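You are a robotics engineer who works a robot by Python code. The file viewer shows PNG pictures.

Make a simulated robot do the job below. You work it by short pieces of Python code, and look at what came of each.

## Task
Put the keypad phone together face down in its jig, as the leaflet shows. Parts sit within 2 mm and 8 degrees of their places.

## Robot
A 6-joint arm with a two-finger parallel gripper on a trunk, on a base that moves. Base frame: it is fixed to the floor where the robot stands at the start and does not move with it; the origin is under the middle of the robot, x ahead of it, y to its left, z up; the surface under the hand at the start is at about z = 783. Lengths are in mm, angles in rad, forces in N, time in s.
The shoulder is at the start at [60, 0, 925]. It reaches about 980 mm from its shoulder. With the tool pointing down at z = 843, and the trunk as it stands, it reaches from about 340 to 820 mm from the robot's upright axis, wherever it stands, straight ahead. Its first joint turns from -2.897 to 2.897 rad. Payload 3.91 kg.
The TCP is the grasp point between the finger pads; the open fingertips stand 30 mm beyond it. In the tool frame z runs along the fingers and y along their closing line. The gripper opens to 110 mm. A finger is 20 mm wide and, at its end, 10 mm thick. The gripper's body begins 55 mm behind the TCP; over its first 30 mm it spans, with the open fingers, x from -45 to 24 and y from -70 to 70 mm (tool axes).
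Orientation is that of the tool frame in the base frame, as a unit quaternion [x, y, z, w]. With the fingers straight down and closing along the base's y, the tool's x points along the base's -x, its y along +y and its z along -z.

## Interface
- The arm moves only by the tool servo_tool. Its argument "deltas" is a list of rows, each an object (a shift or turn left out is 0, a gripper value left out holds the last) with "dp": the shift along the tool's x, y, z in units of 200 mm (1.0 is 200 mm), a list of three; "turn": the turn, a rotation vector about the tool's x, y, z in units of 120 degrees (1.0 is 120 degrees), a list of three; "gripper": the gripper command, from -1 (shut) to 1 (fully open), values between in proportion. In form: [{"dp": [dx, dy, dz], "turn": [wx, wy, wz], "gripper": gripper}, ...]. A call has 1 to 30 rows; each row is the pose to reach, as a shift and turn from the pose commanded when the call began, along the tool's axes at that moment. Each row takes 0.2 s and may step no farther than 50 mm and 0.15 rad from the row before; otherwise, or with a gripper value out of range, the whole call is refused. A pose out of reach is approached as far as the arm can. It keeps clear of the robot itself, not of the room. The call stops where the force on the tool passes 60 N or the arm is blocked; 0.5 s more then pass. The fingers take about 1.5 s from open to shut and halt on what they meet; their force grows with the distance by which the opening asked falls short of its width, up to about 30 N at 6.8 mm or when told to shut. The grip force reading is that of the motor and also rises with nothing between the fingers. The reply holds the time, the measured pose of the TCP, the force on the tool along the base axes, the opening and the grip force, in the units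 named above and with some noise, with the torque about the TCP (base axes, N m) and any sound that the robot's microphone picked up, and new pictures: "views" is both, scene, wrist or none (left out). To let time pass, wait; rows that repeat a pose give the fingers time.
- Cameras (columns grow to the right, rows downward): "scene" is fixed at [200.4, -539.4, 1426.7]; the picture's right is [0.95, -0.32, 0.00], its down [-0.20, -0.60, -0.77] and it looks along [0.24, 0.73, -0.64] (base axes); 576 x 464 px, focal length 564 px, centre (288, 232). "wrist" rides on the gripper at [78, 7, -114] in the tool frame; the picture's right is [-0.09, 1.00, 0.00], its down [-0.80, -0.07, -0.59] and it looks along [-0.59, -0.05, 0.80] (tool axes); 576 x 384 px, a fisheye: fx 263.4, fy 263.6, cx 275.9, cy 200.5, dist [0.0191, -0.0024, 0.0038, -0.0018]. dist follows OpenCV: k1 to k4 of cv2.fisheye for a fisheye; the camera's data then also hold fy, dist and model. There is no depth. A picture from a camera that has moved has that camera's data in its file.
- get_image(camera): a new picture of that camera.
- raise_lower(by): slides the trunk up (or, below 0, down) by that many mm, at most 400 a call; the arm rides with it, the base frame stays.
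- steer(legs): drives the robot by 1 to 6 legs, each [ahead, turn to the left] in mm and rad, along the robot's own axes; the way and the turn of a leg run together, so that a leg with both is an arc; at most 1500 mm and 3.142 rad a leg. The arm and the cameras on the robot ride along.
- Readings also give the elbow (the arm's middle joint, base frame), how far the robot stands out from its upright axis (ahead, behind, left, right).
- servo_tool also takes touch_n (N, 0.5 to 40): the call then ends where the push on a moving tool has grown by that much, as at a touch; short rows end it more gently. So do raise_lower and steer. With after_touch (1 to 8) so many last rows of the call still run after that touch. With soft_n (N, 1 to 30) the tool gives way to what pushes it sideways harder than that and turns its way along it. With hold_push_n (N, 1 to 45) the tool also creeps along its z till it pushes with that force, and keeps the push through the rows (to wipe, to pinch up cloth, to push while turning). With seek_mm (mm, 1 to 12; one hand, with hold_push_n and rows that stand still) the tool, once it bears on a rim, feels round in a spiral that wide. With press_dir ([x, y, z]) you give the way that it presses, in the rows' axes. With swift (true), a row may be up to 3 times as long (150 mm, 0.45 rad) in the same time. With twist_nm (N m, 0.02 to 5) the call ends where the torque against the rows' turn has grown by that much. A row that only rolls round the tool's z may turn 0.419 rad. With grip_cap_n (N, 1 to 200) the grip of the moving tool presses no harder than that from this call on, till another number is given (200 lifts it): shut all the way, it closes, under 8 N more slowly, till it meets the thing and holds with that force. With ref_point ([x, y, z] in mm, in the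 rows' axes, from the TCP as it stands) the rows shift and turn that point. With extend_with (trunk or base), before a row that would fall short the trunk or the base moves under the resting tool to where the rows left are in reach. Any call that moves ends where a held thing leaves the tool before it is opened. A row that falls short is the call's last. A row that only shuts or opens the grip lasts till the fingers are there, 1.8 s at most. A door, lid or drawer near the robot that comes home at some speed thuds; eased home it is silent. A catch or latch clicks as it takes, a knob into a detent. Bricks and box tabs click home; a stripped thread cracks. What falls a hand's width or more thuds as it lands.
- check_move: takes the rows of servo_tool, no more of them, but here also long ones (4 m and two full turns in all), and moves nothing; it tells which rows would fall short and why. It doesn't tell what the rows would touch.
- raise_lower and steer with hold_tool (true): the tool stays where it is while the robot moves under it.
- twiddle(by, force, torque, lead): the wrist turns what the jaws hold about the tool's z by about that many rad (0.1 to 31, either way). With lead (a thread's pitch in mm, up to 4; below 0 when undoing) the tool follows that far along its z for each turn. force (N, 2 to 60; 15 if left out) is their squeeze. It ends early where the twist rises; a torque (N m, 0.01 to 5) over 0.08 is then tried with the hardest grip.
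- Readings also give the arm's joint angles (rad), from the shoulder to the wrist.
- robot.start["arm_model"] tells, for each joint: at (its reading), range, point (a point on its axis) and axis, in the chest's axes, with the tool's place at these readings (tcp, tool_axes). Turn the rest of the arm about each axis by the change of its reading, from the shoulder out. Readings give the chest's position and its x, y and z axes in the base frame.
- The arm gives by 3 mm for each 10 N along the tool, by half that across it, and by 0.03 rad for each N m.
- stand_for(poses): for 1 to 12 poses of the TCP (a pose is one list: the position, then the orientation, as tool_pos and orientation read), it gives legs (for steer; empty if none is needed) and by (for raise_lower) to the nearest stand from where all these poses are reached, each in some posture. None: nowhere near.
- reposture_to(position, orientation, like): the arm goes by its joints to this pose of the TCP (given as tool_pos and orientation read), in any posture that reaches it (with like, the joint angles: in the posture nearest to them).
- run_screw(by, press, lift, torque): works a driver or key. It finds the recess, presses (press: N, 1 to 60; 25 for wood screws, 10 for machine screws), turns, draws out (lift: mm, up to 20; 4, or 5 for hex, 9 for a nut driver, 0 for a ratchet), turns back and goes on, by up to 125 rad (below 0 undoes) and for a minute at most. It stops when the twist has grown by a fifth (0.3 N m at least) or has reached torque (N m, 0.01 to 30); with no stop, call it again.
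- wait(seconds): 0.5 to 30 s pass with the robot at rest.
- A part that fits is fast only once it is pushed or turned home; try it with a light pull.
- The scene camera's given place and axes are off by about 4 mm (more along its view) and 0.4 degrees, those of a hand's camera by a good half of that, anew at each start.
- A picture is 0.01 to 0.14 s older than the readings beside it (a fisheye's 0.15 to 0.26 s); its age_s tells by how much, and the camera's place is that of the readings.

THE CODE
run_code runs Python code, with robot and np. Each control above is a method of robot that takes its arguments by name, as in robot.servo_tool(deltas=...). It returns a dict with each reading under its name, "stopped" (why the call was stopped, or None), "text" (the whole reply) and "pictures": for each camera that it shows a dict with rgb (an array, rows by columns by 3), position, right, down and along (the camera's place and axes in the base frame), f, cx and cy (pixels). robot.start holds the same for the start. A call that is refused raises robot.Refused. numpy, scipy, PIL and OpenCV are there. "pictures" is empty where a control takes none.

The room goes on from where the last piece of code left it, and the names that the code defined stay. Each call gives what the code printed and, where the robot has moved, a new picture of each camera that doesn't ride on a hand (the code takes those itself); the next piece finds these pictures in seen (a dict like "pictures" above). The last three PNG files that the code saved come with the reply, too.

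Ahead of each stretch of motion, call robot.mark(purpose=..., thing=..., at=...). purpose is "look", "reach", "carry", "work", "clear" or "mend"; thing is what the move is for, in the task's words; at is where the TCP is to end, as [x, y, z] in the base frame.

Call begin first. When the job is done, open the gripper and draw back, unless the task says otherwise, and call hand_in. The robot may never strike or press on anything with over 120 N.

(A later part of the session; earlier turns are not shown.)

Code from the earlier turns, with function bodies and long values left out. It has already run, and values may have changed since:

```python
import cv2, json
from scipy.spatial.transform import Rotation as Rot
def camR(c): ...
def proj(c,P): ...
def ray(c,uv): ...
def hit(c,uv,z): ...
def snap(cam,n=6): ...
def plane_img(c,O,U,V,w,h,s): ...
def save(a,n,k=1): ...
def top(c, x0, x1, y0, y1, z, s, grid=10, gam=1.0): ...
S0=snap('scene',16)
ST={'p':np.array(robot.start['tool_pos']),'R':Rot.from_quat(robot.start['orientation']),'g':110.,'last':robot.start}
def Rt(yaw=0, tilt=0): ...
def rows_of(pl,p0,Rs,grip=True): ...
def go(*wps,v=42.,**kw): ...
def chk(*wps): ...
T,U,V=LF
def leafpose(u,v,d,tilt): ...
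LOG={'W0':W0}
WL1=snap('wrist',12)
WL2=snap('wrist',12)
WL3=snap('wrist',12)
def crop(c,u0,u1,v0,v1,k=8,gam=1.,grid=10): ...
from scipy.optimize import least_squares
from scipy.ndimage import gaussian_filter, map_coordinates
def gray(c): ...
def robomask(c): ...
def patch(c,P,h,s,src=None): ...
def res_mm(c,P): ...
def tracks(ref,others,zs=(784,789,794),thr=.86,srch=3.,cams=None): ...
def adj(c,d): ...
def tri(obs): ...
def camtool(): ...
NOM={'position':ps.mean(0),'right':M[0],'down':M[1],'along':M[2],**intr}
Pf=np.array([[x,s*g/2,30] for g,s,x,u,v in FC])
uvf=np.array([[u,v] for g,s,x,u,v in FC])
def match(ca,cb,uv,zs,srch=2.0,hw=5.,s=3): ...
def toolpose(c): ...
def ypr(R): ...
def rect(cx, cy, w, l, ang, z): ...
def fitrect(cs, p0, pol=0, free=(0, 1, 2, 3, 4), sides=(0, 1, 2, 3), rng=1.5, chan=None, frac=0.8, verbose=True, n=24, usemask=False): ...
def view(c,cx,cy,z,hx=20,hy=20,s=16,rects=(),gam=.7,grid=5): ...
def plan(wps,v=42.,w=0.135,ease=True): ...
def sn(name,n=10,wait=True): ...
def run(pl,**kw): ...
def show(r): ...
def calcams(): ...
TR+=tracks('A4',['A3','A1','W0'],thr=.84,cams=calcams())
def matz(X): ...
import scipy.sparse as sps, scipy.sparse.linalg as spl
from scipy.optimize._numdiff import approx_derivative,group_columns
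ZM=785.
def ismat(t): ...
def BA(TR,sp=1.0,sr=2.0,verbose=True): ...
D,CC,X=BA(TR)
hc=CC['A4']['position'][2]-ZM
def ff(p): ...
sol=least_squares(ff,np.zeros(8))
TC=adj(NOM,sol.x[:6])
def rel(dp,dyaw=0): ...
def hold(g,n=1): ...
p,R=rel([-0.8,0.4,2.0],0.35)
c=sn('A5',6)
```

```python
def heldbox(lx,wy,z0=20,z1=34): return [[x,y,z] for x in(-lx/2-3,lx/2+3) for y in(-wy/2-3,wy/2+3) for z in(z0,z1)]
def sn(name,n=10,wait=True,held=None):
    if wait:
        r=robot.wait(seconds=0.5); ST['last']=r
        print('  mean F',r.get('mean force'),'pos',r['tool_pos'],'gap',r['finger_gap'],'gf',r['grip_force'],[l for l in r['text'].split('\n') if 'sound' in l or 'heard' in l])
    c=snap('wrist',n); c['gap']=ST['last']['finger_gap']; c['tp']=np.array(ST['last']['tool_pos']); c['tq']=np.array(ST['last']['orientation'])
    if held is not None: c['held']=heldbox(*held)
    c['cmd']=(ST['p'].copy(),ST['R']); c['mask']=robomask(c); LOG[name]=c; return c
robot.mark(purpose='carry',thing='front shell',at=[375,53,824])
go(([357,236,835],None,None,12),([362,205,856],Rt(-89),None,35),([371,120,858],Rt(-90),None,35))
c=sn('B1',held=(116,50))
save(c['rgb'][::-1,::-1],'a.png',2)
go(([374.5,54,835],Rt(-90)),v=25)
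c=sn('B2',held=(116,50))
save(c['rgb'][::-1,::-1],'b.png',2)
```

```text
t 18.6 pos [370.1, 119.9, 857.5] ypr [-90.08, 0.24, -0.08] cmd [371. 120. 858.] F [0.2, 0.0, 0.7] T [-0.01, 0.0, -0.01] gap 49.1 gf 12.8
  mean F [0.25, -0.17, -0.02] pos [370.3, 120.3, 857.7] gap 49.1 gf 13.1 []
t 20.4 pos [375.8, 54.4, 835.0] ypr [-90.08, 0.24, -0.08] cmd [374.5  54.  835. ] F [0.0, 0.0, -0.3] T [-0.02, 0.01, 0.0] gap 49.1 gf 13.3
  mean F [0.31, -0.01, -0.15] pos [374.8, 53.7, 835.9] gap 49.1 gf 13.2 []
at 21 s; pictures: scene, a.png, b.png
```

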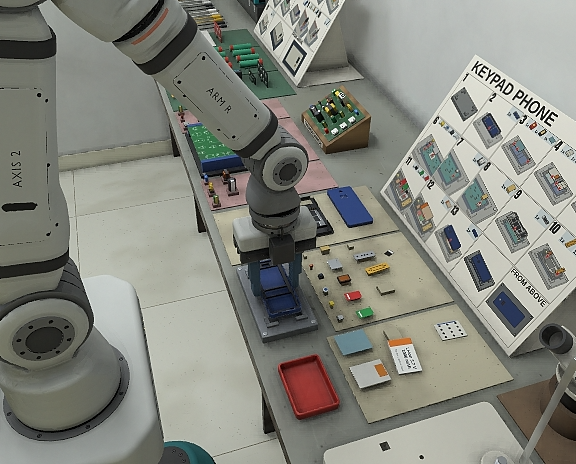

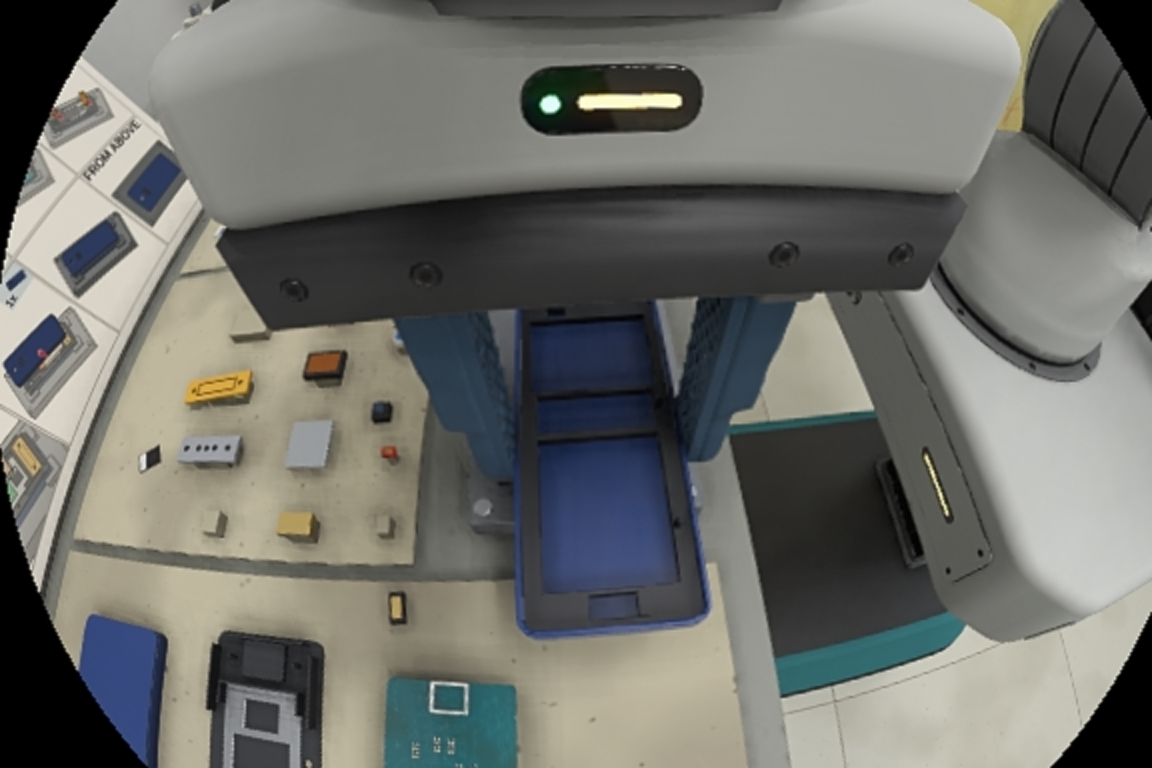

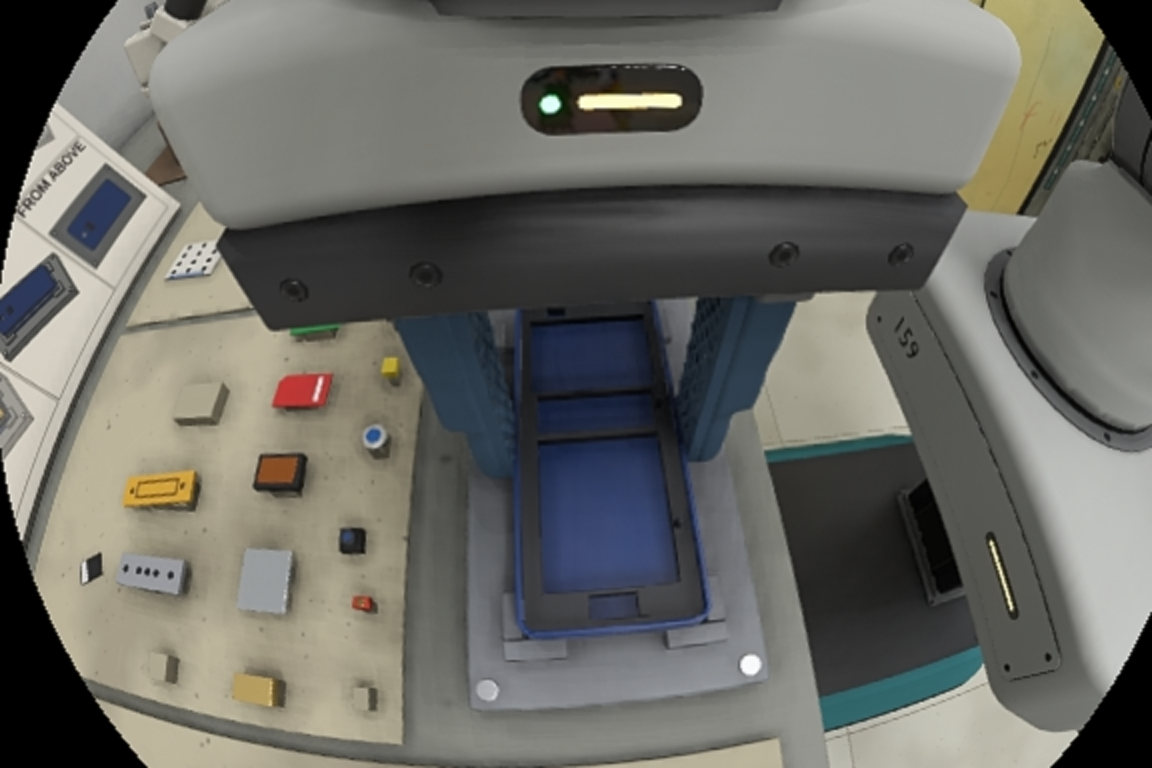

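```python
def addview(k,refs,zs=(785,790,795),thr=.85,ba=True):
    global TR,D,CC,X
    TR+=tracks(k,refs,zs=zs,thr=thr,cams=calcams())
    if ba:
        D,CC,X=BA(TR,verbose=[k]); p,R=toolpose(CC[k]); print(k,'true',p.round(2),ypr(R).round(2),'read',LOG[k]['tp'],'cmd',LOG[k]['cmd'][0].round(2),ypr(LOG[k]['cmd'][1]).round(2)); return p,R
addview('B1',['A1','A3','W0','S1'])
pB,RB=addview('B2',['B1','A1','W0','S1'])
D,CC,X=BA(TR)
save(np.vstack([view(CC[k],375,110,798,48,26,8) for k in('B2','W0')]).transpose(0,1,2),'a.png')
save(np.hstack([view(CC[k],375,110,798,48,26,10) for k in('B2','W0','A1')]),'a.png')
save(np.vstack([top(CC[k],435,615,-40,175,794,6.5,10,.8) for k in('B2',)]),'b.png')
```

```text
mount [-0.5   1.26  1.68 -0.92  2.65 -3.05] median px 0.065 mat pts 8 tracks 231
  B1 37 [-0.61  0.12  0.14 -0.85 -1.16 -0.68]
B1 true [370.63 118.41 860.95] [-8.998e+01  7.000e-02 -1.600e-01] read [370.3 120.3 857.7] cmd [371. 120. 858.] [-90.   0.   0.]
mount [-0.9   1.55  1.65  0.62  3.14 -3.1 ] median px 0.066 mat pts 10 tracks 271
  B2 40 [-0.26 -0.03 -0.36  0.04  0.81  0.1 ]
B2 true [375.51  53.07 838.53] [-89.99   0.24  -0.11] read [374.8  53.7 835.9] cmd [374.5  54.  835. ] [-90.   0.   0.]
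mount [-0.9   1.55  1.65  0.61  3.14 -3.09] median px 0.066 mat pts 11 tracks 271
  A1 124 [0.33 0.61 1.14 0.86 1.77 0.8 ]
  A3 167 [ 0.23  0.08 -0.57 -0.2  -0.65  1.12]
  A4 76 [ 0.02 -0.59  0.43 -0.17 -1.25 -1.31]
  B1 57 [-0.54  0.15  0.44 -0.45 -1.56 -0.43]
  B2 40 [-0.26 -0.03 -0.36  0.04  0.81  0.1 ]
  S1 46 [-2.33 -0.7   4.12 -0.01  2.05 -8.3 ]
  W0 179 [ 0.07  0.03 -0.81  0.08  1.65 -1.06]
at 21 s; pictures: a.png, b.png
```

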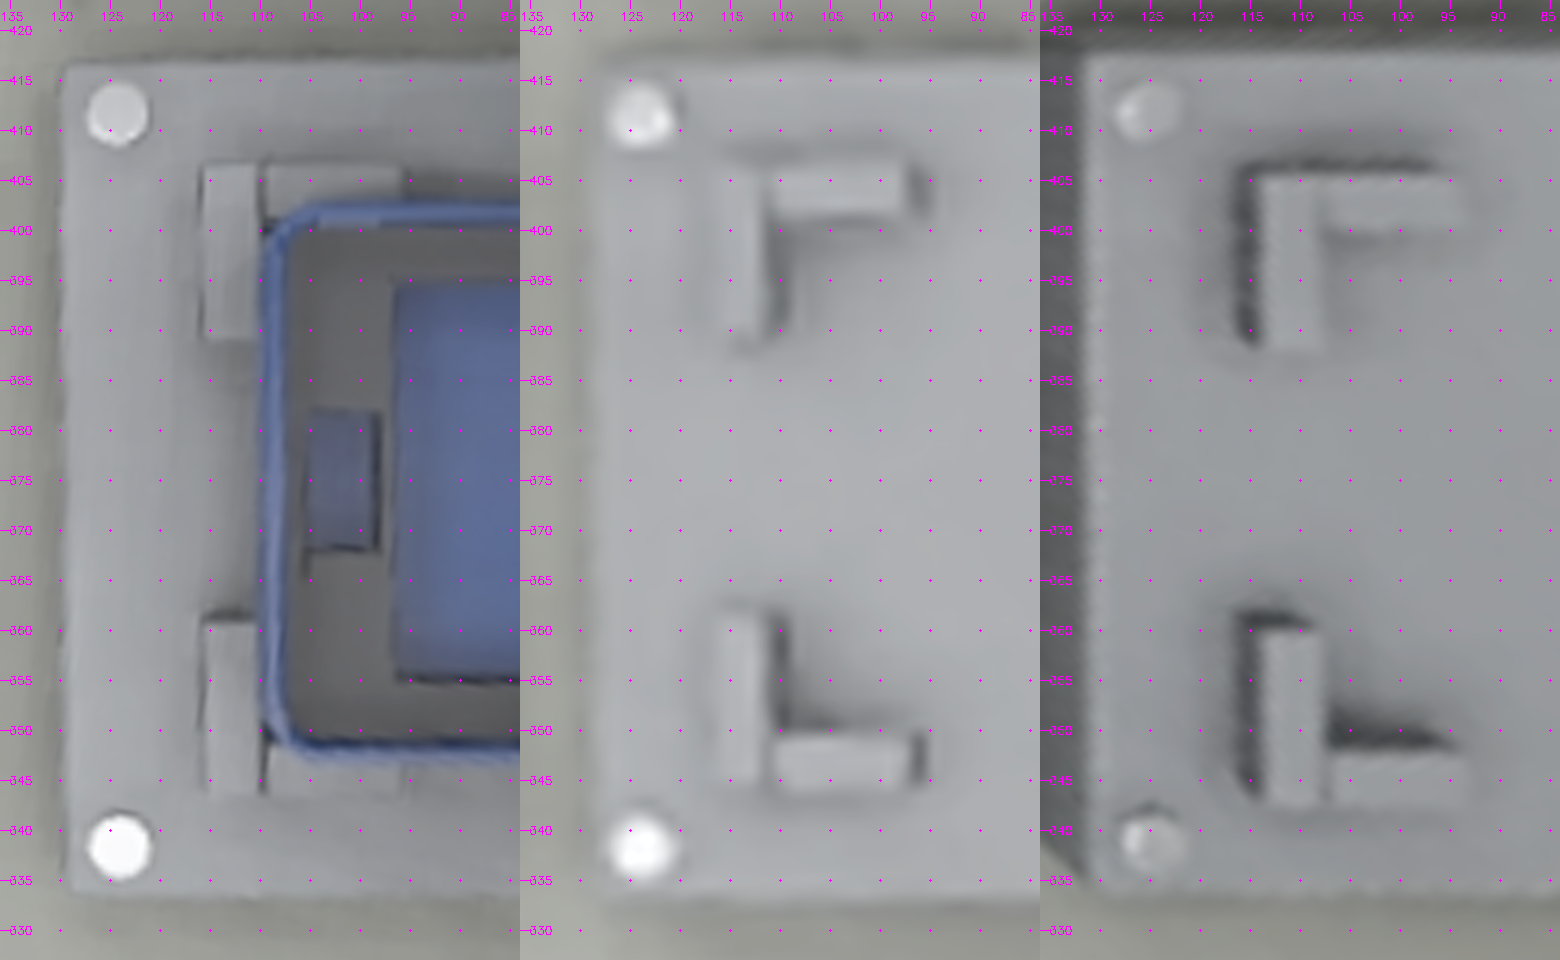

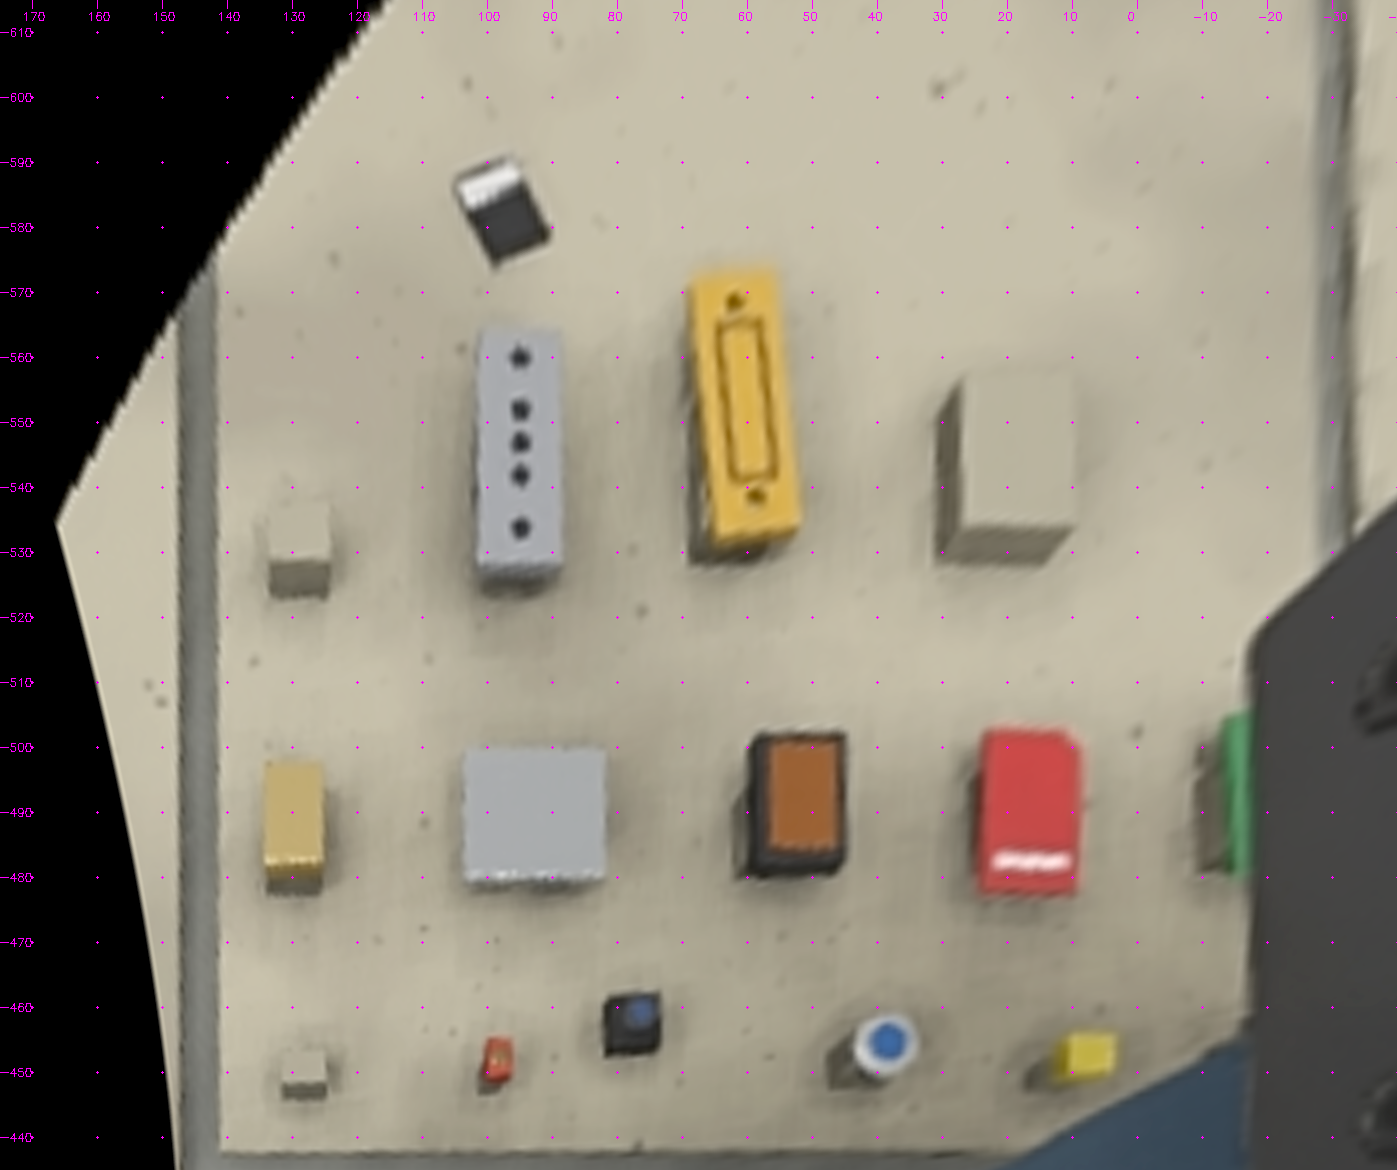

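```python
def blob(c,P,rad=5,pol=1,chan=None,s=8):
    a=np.arange(-rad*s,rad*s+1)/s; Xg,Yg=np.meshgrid(a,a,indexing='ij'); P=np.array(P,float)
    img=(c['rgb'].mean(2) if chan is None else c['rgb']@np.array(chan,float)).astype(np.float32)
    for it in range(3):
        v=patch(c,P,int(rad*s),s,None) if chan is None else cv2.remap(img,*[proj(c,np.stack([P[0]+Xg,P[1]+Yg,0*Xg+P[2]],-1)).astype(np.float32)[...,i] for i in(0,1)],cv2.INTER_CUBIC)
        v=v*pol; rr=np.hypot(Xg,Yg); bg=np.median(v[(rr>rad*.85)&(rr<rad)]); hi=np.percentile(v[rr<rad*.6],85)
        w=np.clip((v-bg)/(hi-bg)*2.5-.75,0,1)*(rr<rad); P[:2]+=[(w*Xg).sum()/w.sum(),(w*Yg).sum()/w.sum()]
    return P
for P in([411.5,124.3,796.5],[338.3,124.1,796.5],[411.5,-18.8,796.5],[338,-19,796.5]):
    print([ (k,blob(CC[k],P,4.5)[:2].round(2).tolist()) for k in('B2','W0') if not(k=='B2' and P[1]<0)])
s_=fitrect([CC['B2']],(375.4,53,50.4,115.9,0,pB[2]-24.8),pol=1,chan=(-1,0,1),free=(0,1,2,4),sides=(0,1,3),frac=.9,n=40)
save(view(CC['B2'],375,55,pB[2]-24.8,32,66,12,[s_]),'a.png')
```

```text
[('B2', [411.79, 124.28]), ('W0', [411.37, 124.35])]
[('B2', [337.82, 123.99]), ('W0', [338.07, 124.34])]
[('W0', [411.65, -18.9])]
[('W0', [338.39, -19.53])]
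rect [ 3.7536e+02  5.3840e+01  5.0540e+01  1.1590e+02 -6.0000e-02  8.1373e+02] n [39, 33, 33] res [-0.01, -0.0, 0.0] mad 0.09
at 21 s; pictures: a.png
```

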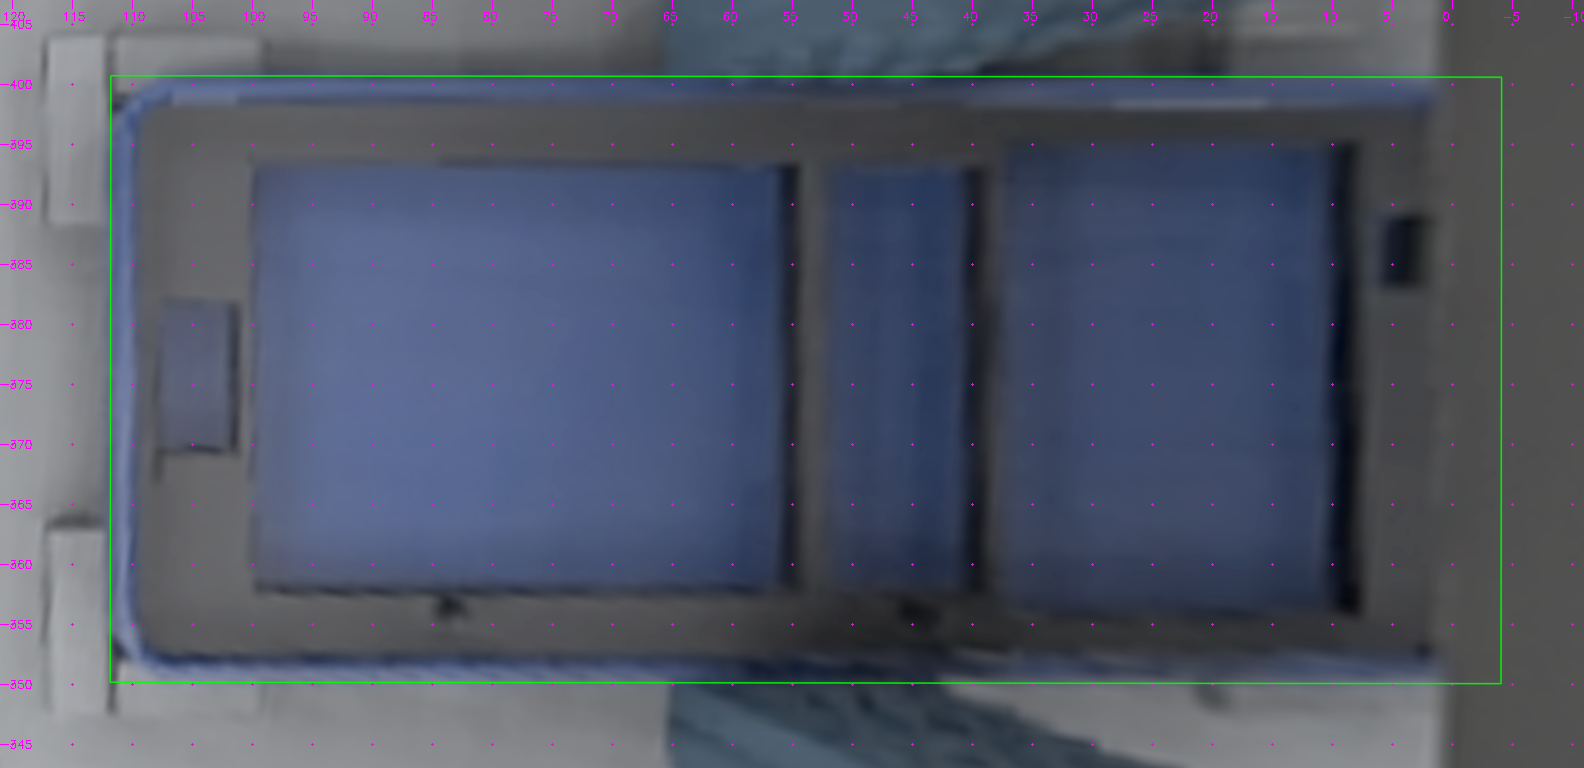

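```python
np.set_printoptions(suppress=True,linewidth=160)
def mapupdate():
    global MAP
    MAP=[]
    for t,x in zip(TR,X):
        ks=[k for k in t if k[0]!='S']
        if not ks: continue
        e=max(np.linalg.norm(proj(CC[k],x)-t[k]) for k in t)
        ds=np.array([ray(CC[k],t[k]) for k in t]); ang=np.arccos(np.clip((ds@ds.T).min(),-1,1))
        if e<.4 and ang>.25:
            k=min(ks,key=lambda k:res_mm(CC[k],x)); MAP.append((k,proj(CC[k],x),x))
    print('map',len(MAP))
def loc(k,verbose=True,srch=3.):
    c=adj(LOG[k],D); 
    for rep in range(2):
        P=[];UV=[];Wt=[]
        for kr,uv,x in MAP:
            if res_mm(c,x)>1.8: continue
            b=match(CC[kr],c,uv,[x[2]],srch if rep==0 else 1.4)
            if b and b[0]>.82: P.append(x);UV.append(b[1]);Wt.append(.25*max(1,res_mm(CC[kr],x)/res_mm(c,x)))
        P=np.array(P);UV=np.array(UV);Wt=np.array(Wt)[:,None]
        so=least_squares(lambda d:np.r_[((proj(adj(LOG[k],D+d),P)-UV)/Wt).ravel(),d/[1,1,1,2,2,2]],np.zeros(6),loss='soft_l1')
        so=least_squares(lambda d:np.r_[((proj(adj(LOG[k],D+d),P)-UV)/Wt).ravel(),d/[1,1,1,2,2,2]],so.x,loss='cauchy',f_scale=1.5)
        c=adj(LOG[k],D+so.x)
    CC[k]=c; p,R=toolpose(c); e=np.linalg.norm(proj(c,P)-UV,axis=1)
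    if verbose: print(k,'n',len(P),'med',np.median(e).round(2),'d',so.x.round(1),'TRUE',p.round(2),ypr(R).round(2),'read',LOG[k]['tp'],'cmd',LOG[k]['cmd'][0].round(2))
    return p,R
mapupdate()
p,R=rel([-0.45,-1.3,-4.2],0.2); go((p,R,None,2.5))
c=sn('B3',held=(116,50)); pB,RB=loc('B3')
s_=fitrect([CC['B3']],(375,52.5,50.4,115.9,0,pB[2]-24.8),pol=1,chan=(-1,0,1),free=(0,1,2,4),sides=(0,1,3),frac=.9,n=40)
print([blob(CC['B3'],P,4.5)[:2].round(2).tolist() for P in([411.5,124.3,796.5],[338.3,124.1,796.5])])
save(view(CC['B3'],375,105,801,42,26,14,[s_]),'a.png')
```

```text
map 198
t 21.6 pos [375.6, 52.2, 831.2] ypr [-90.16, 0.24, -0.08] cmd [374.   52.7 830.8] F [0.5, -1.2, 0.2] T [0.01, -0.05, 0.04] gap 49.1 gf 13.2
  mean F [-0.11, 0.04, -0.21] pos [375.7, 52.4, 831.1] gap 49.1 gf 13.6 []
B3 n 34 med 0.09 d [ 0.6  0.6 -0.4 -0.1  0.7 -3.4] TRUE [374.76  51.32 834.16] [-89.97   0.22  -0.12] read [375.7  52.4 831.1] cmd [374.05  52.7  830.8 ]
rect [374.59  52.09  50.54 115.9   -0.05 809.36] n [39, 33, 33] res [-0.01, -0.01, 0.0] mad 0.09
[[411.79, 124.31], [337.82, 124.0]]
at 22 s; pictures: scene, a.png
```

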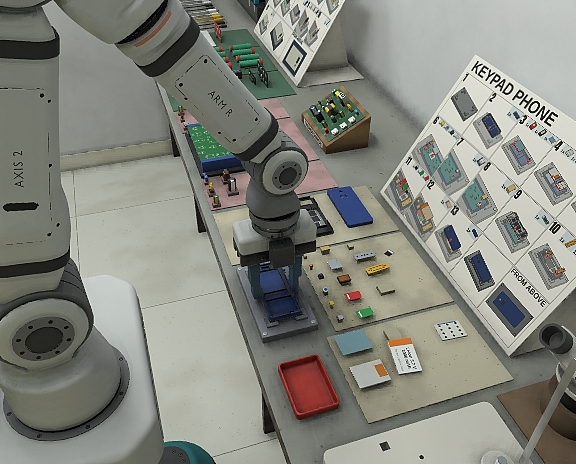

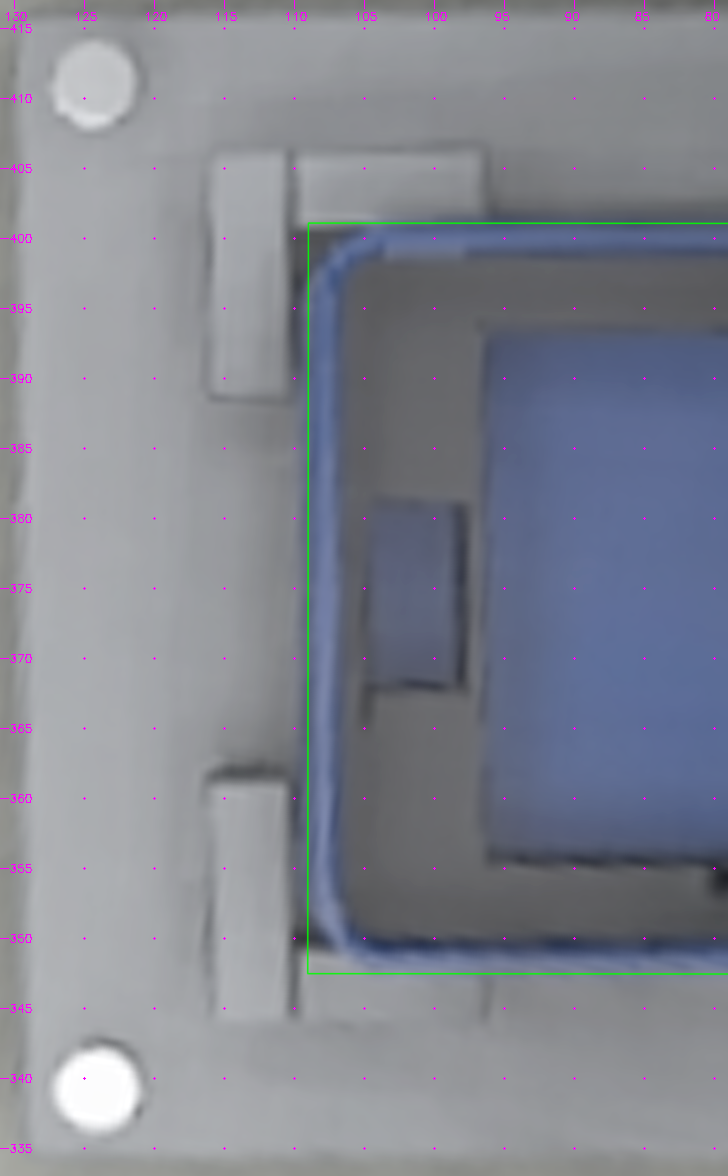

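```python
p,R=rel([0.25,0.3,-0.6],0.15)
r=go((p,R),(p+[0,0,-10],R,None,0.8),touch_n=2.5)
c=sn('B4',held=(116,50)); pB,RB=loc('B4')
s_=fitrect([CC['B4']],(375,52.5,50.4,115.9,0,pB[2]-24.8),pol=1,chan=(-1,0,1),free=(0,1,2,4),sides=(0,1,3),frac=.9,n=40)
save(c['rgb'][::-1,::-1],'a.png',2)
```

```text
t 23.1 pos [374.8, 52.6, 830.9] ypr [-89.68, 0.0, -0.16] cmd [374.1  52.8 830.7] F [-1.0, -0.5, -0.5] T [0.0, 0.0, 0.03] gap 49.1 gf 13.7
   > stopped in row 3: the force on the tool changed by as much as was asked; the commanded pose now lies on the row's line, as far along as the tool got
  mean F [-0.21, 0.31, 0.04] pos [374.8, 52.6, 830.9] gap 49.1 gf 12.7 []
B4 n 35 med 0.09 d [ 0.6 -0.8 -0.6 -0.   0.2 -0.5] TRUE [374.91  51.4  833.08] [-89.69   0.13  -0.2 ] read [374.8  52.6 830.9] cmd [374.1   52.76 830.69]
rect [374.72  52.13  50.52 115.9    0.24 808.28] n [38, 33, 33] res [0.0, -0.0, -0.02] mad 0.1
at 24 s; pictures: scene, a.png
```

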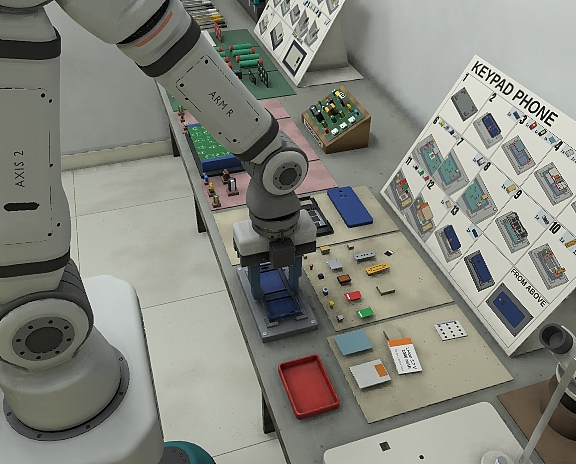

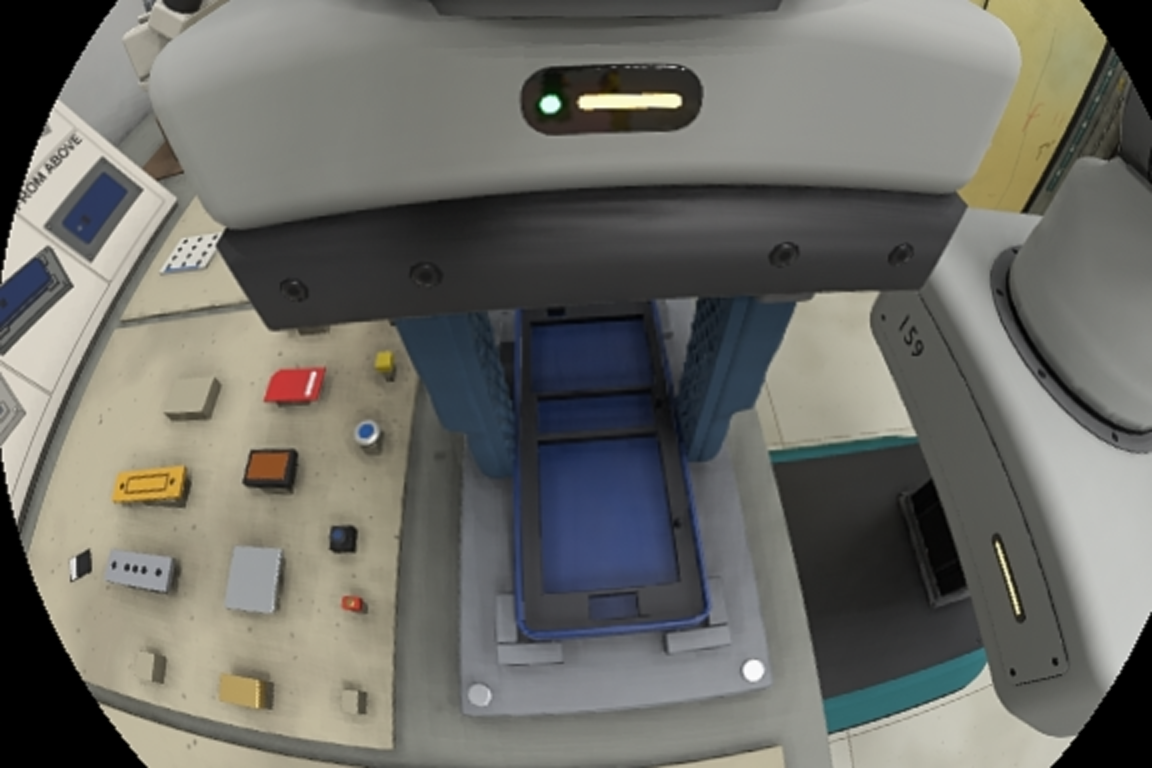

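```python
def prof(c,a,b,n=None,wid=2.,chan=(1/3,1/3,1/3)):
    a=np.array(a,float);b=np.array(b,float);L=np.linalg.norm(b-a);e=(b-a)/L;nn=np.array([-e[1],e[0],0]);t=np.arange(0,L,.1)
    P=a+t[:,None,None]*e+np.linspace(-wid,wid,9)[None,:,None]*nn; uv=proj(c,P); img=c['rgb']@np.array(chan)
    return a+t[:,None]*e,map_coordinates(img,[uv[...,1],uv[...,0]],order=3).mean(1)
def edges(c,a,b,wid=2.,chan=(1/3,1/3,1/3),thr=.6):
    P,v=prof(c,a,b,wid=wid,chan=chan); g=gaussian_filter(v,2,order=1,mode='nearest'); ax=int(np.argmax(abs(np.array(b)-np.array(a))))
    return [(round(float(P[i,ax]),1),round(float(g[i]),1)) for i in range(1,len(g)-1) if abs(g[i])>thr and abs(g[i])>=abs(g[i-1]) and abs(g[i])>abs(g[i+1])]
for k in('B4','W0','A1','S1'):
    c=CC[k]; print(k)
    print(' +y far ',edges(c,[395,104,801.2],[395,120,801.2]))
    print(' +y near',edges(c,[355,104,801.2],[355,120,801.2]))
    print(' x far',edges(c,[396,106,801.2],[410,106,801.2],1.5)); print(' x near',edges(c,[340,107,801.2],[354,107,801.2],1.5))
    if k!='B4':
        print(' -y far ',edges(c,[395,-16,801.2],[395,2,801.2]));print(' -y near',edges(c,[355,-16,801.2],[355,2,801.2]))
        print(' x far-',edges(c,[396,2,801.2],[410,2,801.2],3)); print(' x near-',edges(c,[340,2,801.2],[354,2,801.2],3))
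save(view(CC['B4'],375,55,801.2,40,68,11,[]),'a.png')
save(view(CC['W0'],375,55,801.2,40,72,11,[(375,52.4,51.4,116.6,.15,801.2)]),'b.png')
```

```text
B4
 +y far  [(107.5, 2.5), (108.5, -0.8), (109.5, -3.7), (110.5, 7.2), (112.6, 1.3), (114.0, 0.6), (115.7, -2.9), (116.8, 1.3), (118.9, 1.0)]
 +y near [(107.6, 4.9), (108.5, -4.3), (110.6, 6.6), (112.9, 0.7), (115.6, -4.2), (116.5, 1.9), (119.3, 0.9)]
 x far [(397.5, 1.0), (398.5, 1.1), (399.6, -1.7), (400.7, 5.9), (404.3, 0.8), (406.0, -3.7), (406.9, 1.8)]
 x near [(344.1, 1.2), (349.0, -6.3), (350.5, 1.2), (352.7, -1.3)]
W0
 +y far  [(108.0, -2.1), (110.8, 3.6)]
 +y near [(105.5, -0.6), (107.9, -2.0), (110.7, 4.5), (112.8, -0.7), (115.4, -0.8)]
 x far [(401.2, 2.8), (405.7, -1.8), (408.7, 0.9)]
 x near [(341.7, -0.9), (344.0, 1.8), (349.5, -5.2), (351.9, 0.9)]
 -y far  [(-14.4, -0.7), (-11.3, 1.3), (-6.1, -0.9), (-2.0, 0.7)]
 -y near [(-14.6, -0.8), (-11.1, 1.8), (-6.1, -1.8), (-2.9, 0.7)]
 x far- [(399.0, -1.1), (400.9, 2.4), (406.3, -2.3), (409.2, 1.0)]
 x near- [(341.7, -0.8), (344.7, 1.2), (349.8, -3.3), (352.1, 1.5)]
A1
 +y far  [(110.4, 1.2), (116.3, -4.1), (118.9, 2.6)]
 +y near [(104.9, -0.6), (108.1, -0.6), (110.1, 2.7), (116.1, -4.3), (118.9, 2.6)]
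 x far [(397.0, -0.7), (398.8, -0.8), (400.7, 2.3), (406.2, -5.0), (407.8, 2.0)]
 x near [(344.1, 1.6), (349.4, -5.2), (353.4, 1.5)]
 -y far  [(-5.6, -2.1), (-0.7, 1.6)]
 -y near [(-5.8, -2.3), (-0.2, 1.2)]
 x far- [(400.9, 2.5), (406.2, -3.5), (408.4, 0.9)]
 x near- [(344.0, 0.8), (349.5, -4.2), (352.0, 1.4)]
S1
 +y far  [(105.8, -5.1), (109.8, 6.8), (113.0, -1.9)]
 +y near [(105.8, -5.2), (109.9, 6.8), (113.2, -1.7)]
 x far [(396.5, 1.1), (398.2, -1.0), (400.5, 6.5), (402.7, -1.5), (405.9, -1.6), (408.5, 0.6)]
 x near [(340.3, 0.7), (342.0, -3.2), (343.9, 4.5), (345.8, -1.9), (347.4, 1.7), (349.6, -6.8), (352.1, 1.1), (353.7, -0.8)]
 -y far  [(-14.7, -4.1), (-11.8, 5.9), (-9.1, -0.8), (-5.7, -1.5), (-3.2, 0.7)]
 -y near [(-14.8, -4.1), (-11.7, 6.2), (-9.0, -1.3)]
 x far- [(397.4, 0.8), (399.3, -4.8), (401.3, 5.9), (403.2, -1.2), (406.0, -0.8)]
 x near- [(342.8, -3.0), (344.6, 3.8), (346.3, -0.9), (349.2, -1.5), (350.8, 0.7)]
at 24 s; pictures: a.png, b.png
```

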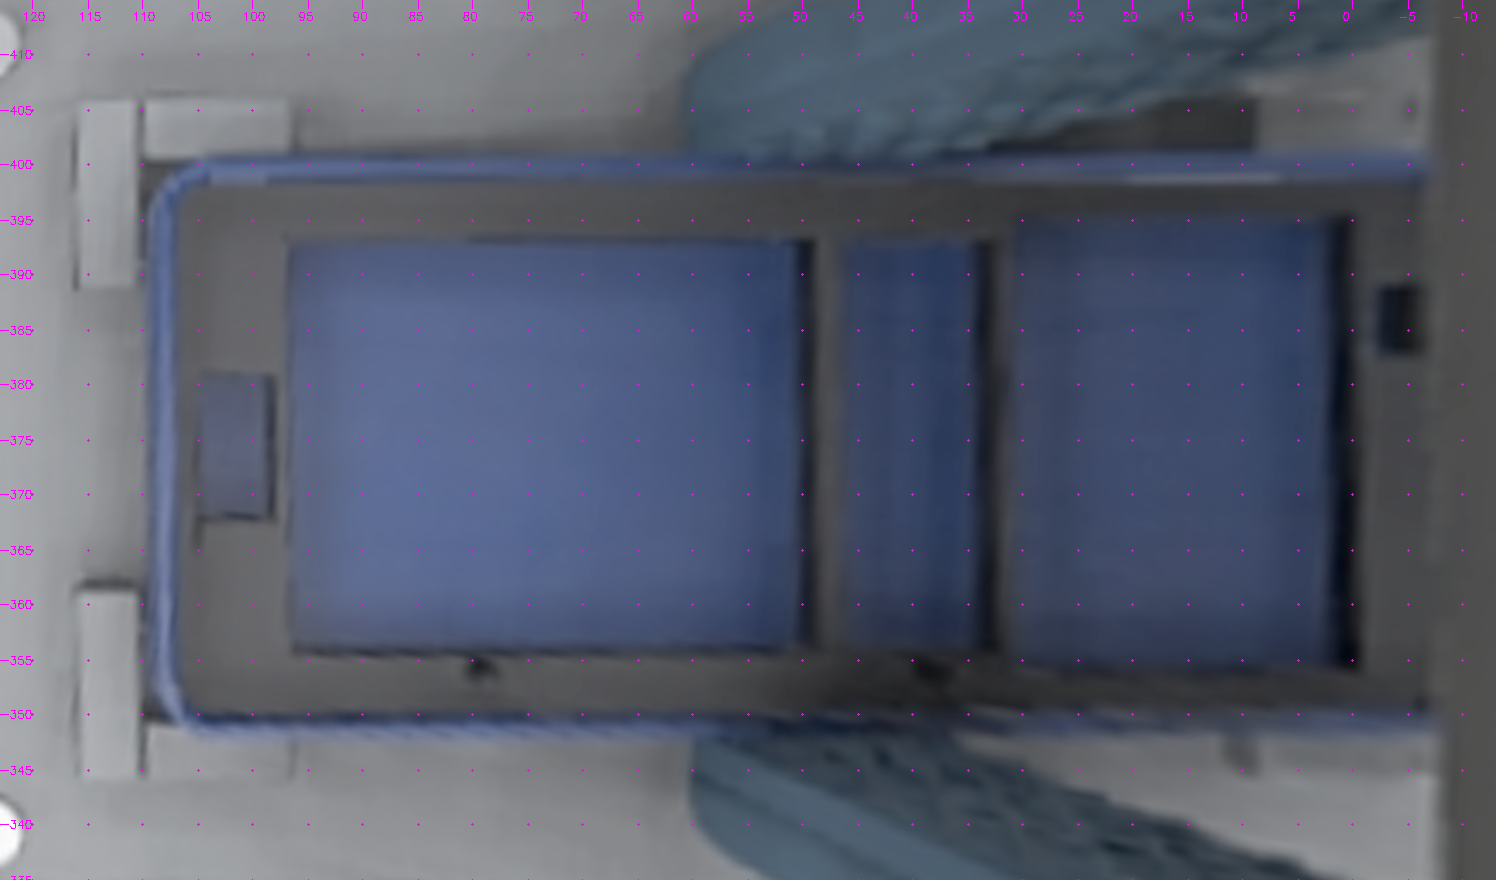

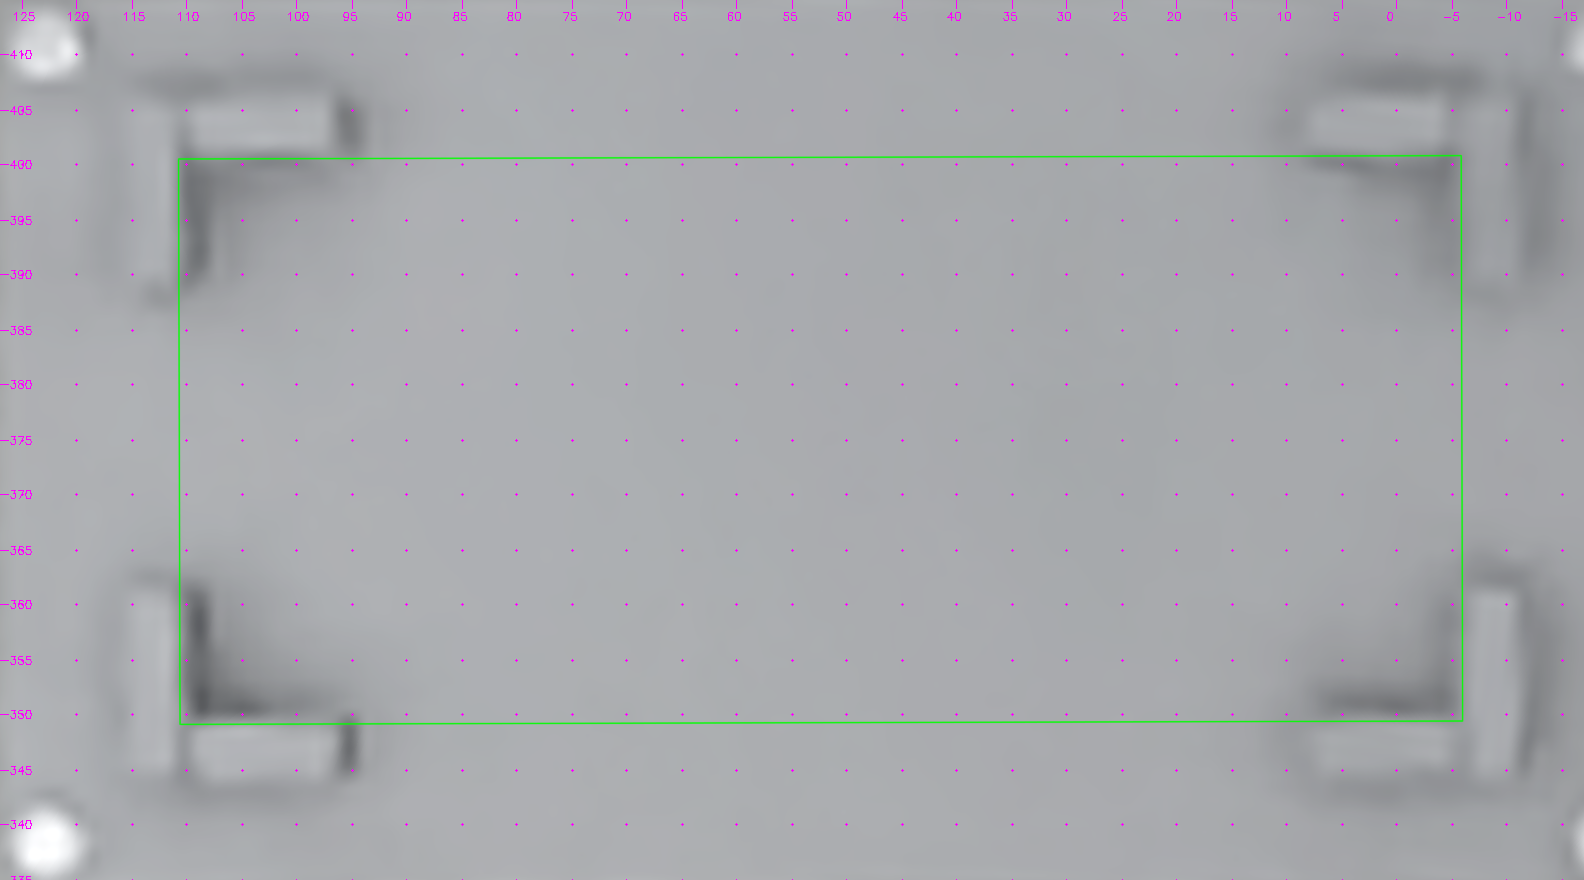

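```python
p,R=rel([0.2,0.1,-0.8],0)
r=go((p,R),(p+[0,0,-8],R,None,0.8),touch_n=4)
c=sn('B5',held=(116,50)); pB,RB=loc('B5')
s_=fitrect([CC['B5']],(375,52.5,50.4,115.9,0,pB[2]-24.8),pol=1,chan=(-1,0,1),free=(0,1,2,4),sides=(0,1,3),frac=.9,n=40)
save(c['rgb'][::-1,::-1],'a.png',2)
```

```text
t 25.9 pos [375.0, 52.3, 826.3] ypr [-89.84, 0.08, -0.08] cmd [374.3  52.9 826.3] F [-1.4, -1.1, -1.2] T [-0.06, -0.11, -0.02] gap 49.1 gf 12.9
   > heard: snap
   > stopped in row 9: the force on the tool changed by as much as was asked; the commanded pose now lies on the row's line, as far along as the tool got
  mean F [-0.62, -1.53, -1.23] pos [375.0, 52.3, 826.3] gap 49.1 gf 13.0 []
B5 n 35 med 0.09 d [ 0.3  0.3 -0.  -0.5 -0.3  0.5] TRUE [375.28  51.25 828.38] [-89.7    0.13  -0.04] read [375.   52.3 826.3] cmd [374.3   52.86 826.3 ]
rect [375.16  51.83  50.52 115.9    0.25 803.58] n [40, 33, 33] res [-0.0, 0.01, -0.0] mad 0.1
at 26 s; pictures: scene, a.png
```

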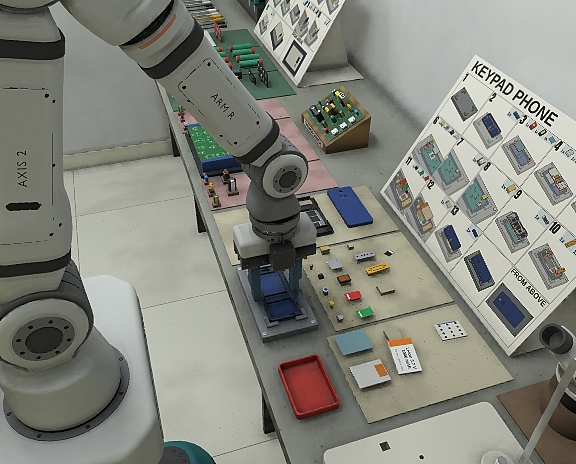

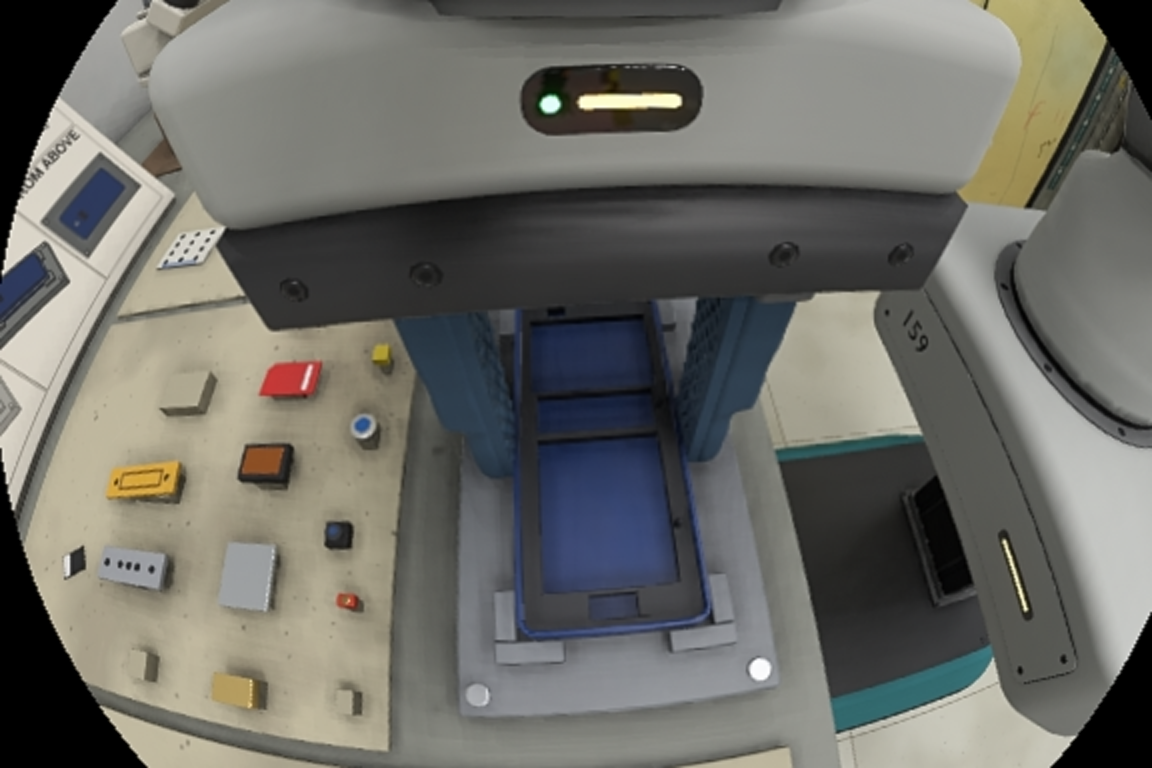

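```python
def tiles(ims,cols):
    h=max(i.shape[0] for i in ims);w=max(i.shape[1] for i in ims)
    ims=[np.pad(i,((0,h-i.shape[0]+2),(0,w-i.shape[1]+2),(0,0))) for i in ims]
    while len(ims)%cols: ims.append(ims[0]*0)
    return np.vstack([np.hstack(ims[i:i+cols]) for i in range(0,len(ims),cols)])
def multi(ks,cx,cy,z,h=10,s=20,rects=(),cols=4,gam=.8,hy=None,grid=5):
    ims=[]
    for k in ks:
        im=view(CC[k],cx,cy,z,h,hy or h,s,rects,gam,grid); d=(np.array([cx,cy,z])-CC[k]['position']); 
        cv2.putText(im,'%s %.2f %.2f'%(k,d[0]/-d[2],d[1]/-d[2]),(40,im.shape[0]-8),0,.5,(0,0,255),1); ims.append(im)
    return tiles(ims,cols)
save(np.vstack([multi(['B5','B2','B1','A1'],452,98,793),multi(['B1','A1','W0','S1'],444,160,787)]),'a.png')
save(np.vstack([multi(['A3','A4','A1','W0'],369.5,186,789.5,gam=.5),multi(['A3','A4','W0','S1'],355.5,287,789.5,gam=.5)]),'b.png')
save(tiles([plane_img(WL2,T+U*172+V*52,U,V,75,55,10),plane_img(WL1,T+U*172+V*52,U,V,75,55,10),plane_img(S0,T+U*172+V*28,U,V,75,30,10),plane_img(WL3,T+U*172+V*28,U,V,75,55,10)],2),'c.png')
```

```text
at 26 s; pictures: a.png, b.png, c.png
```

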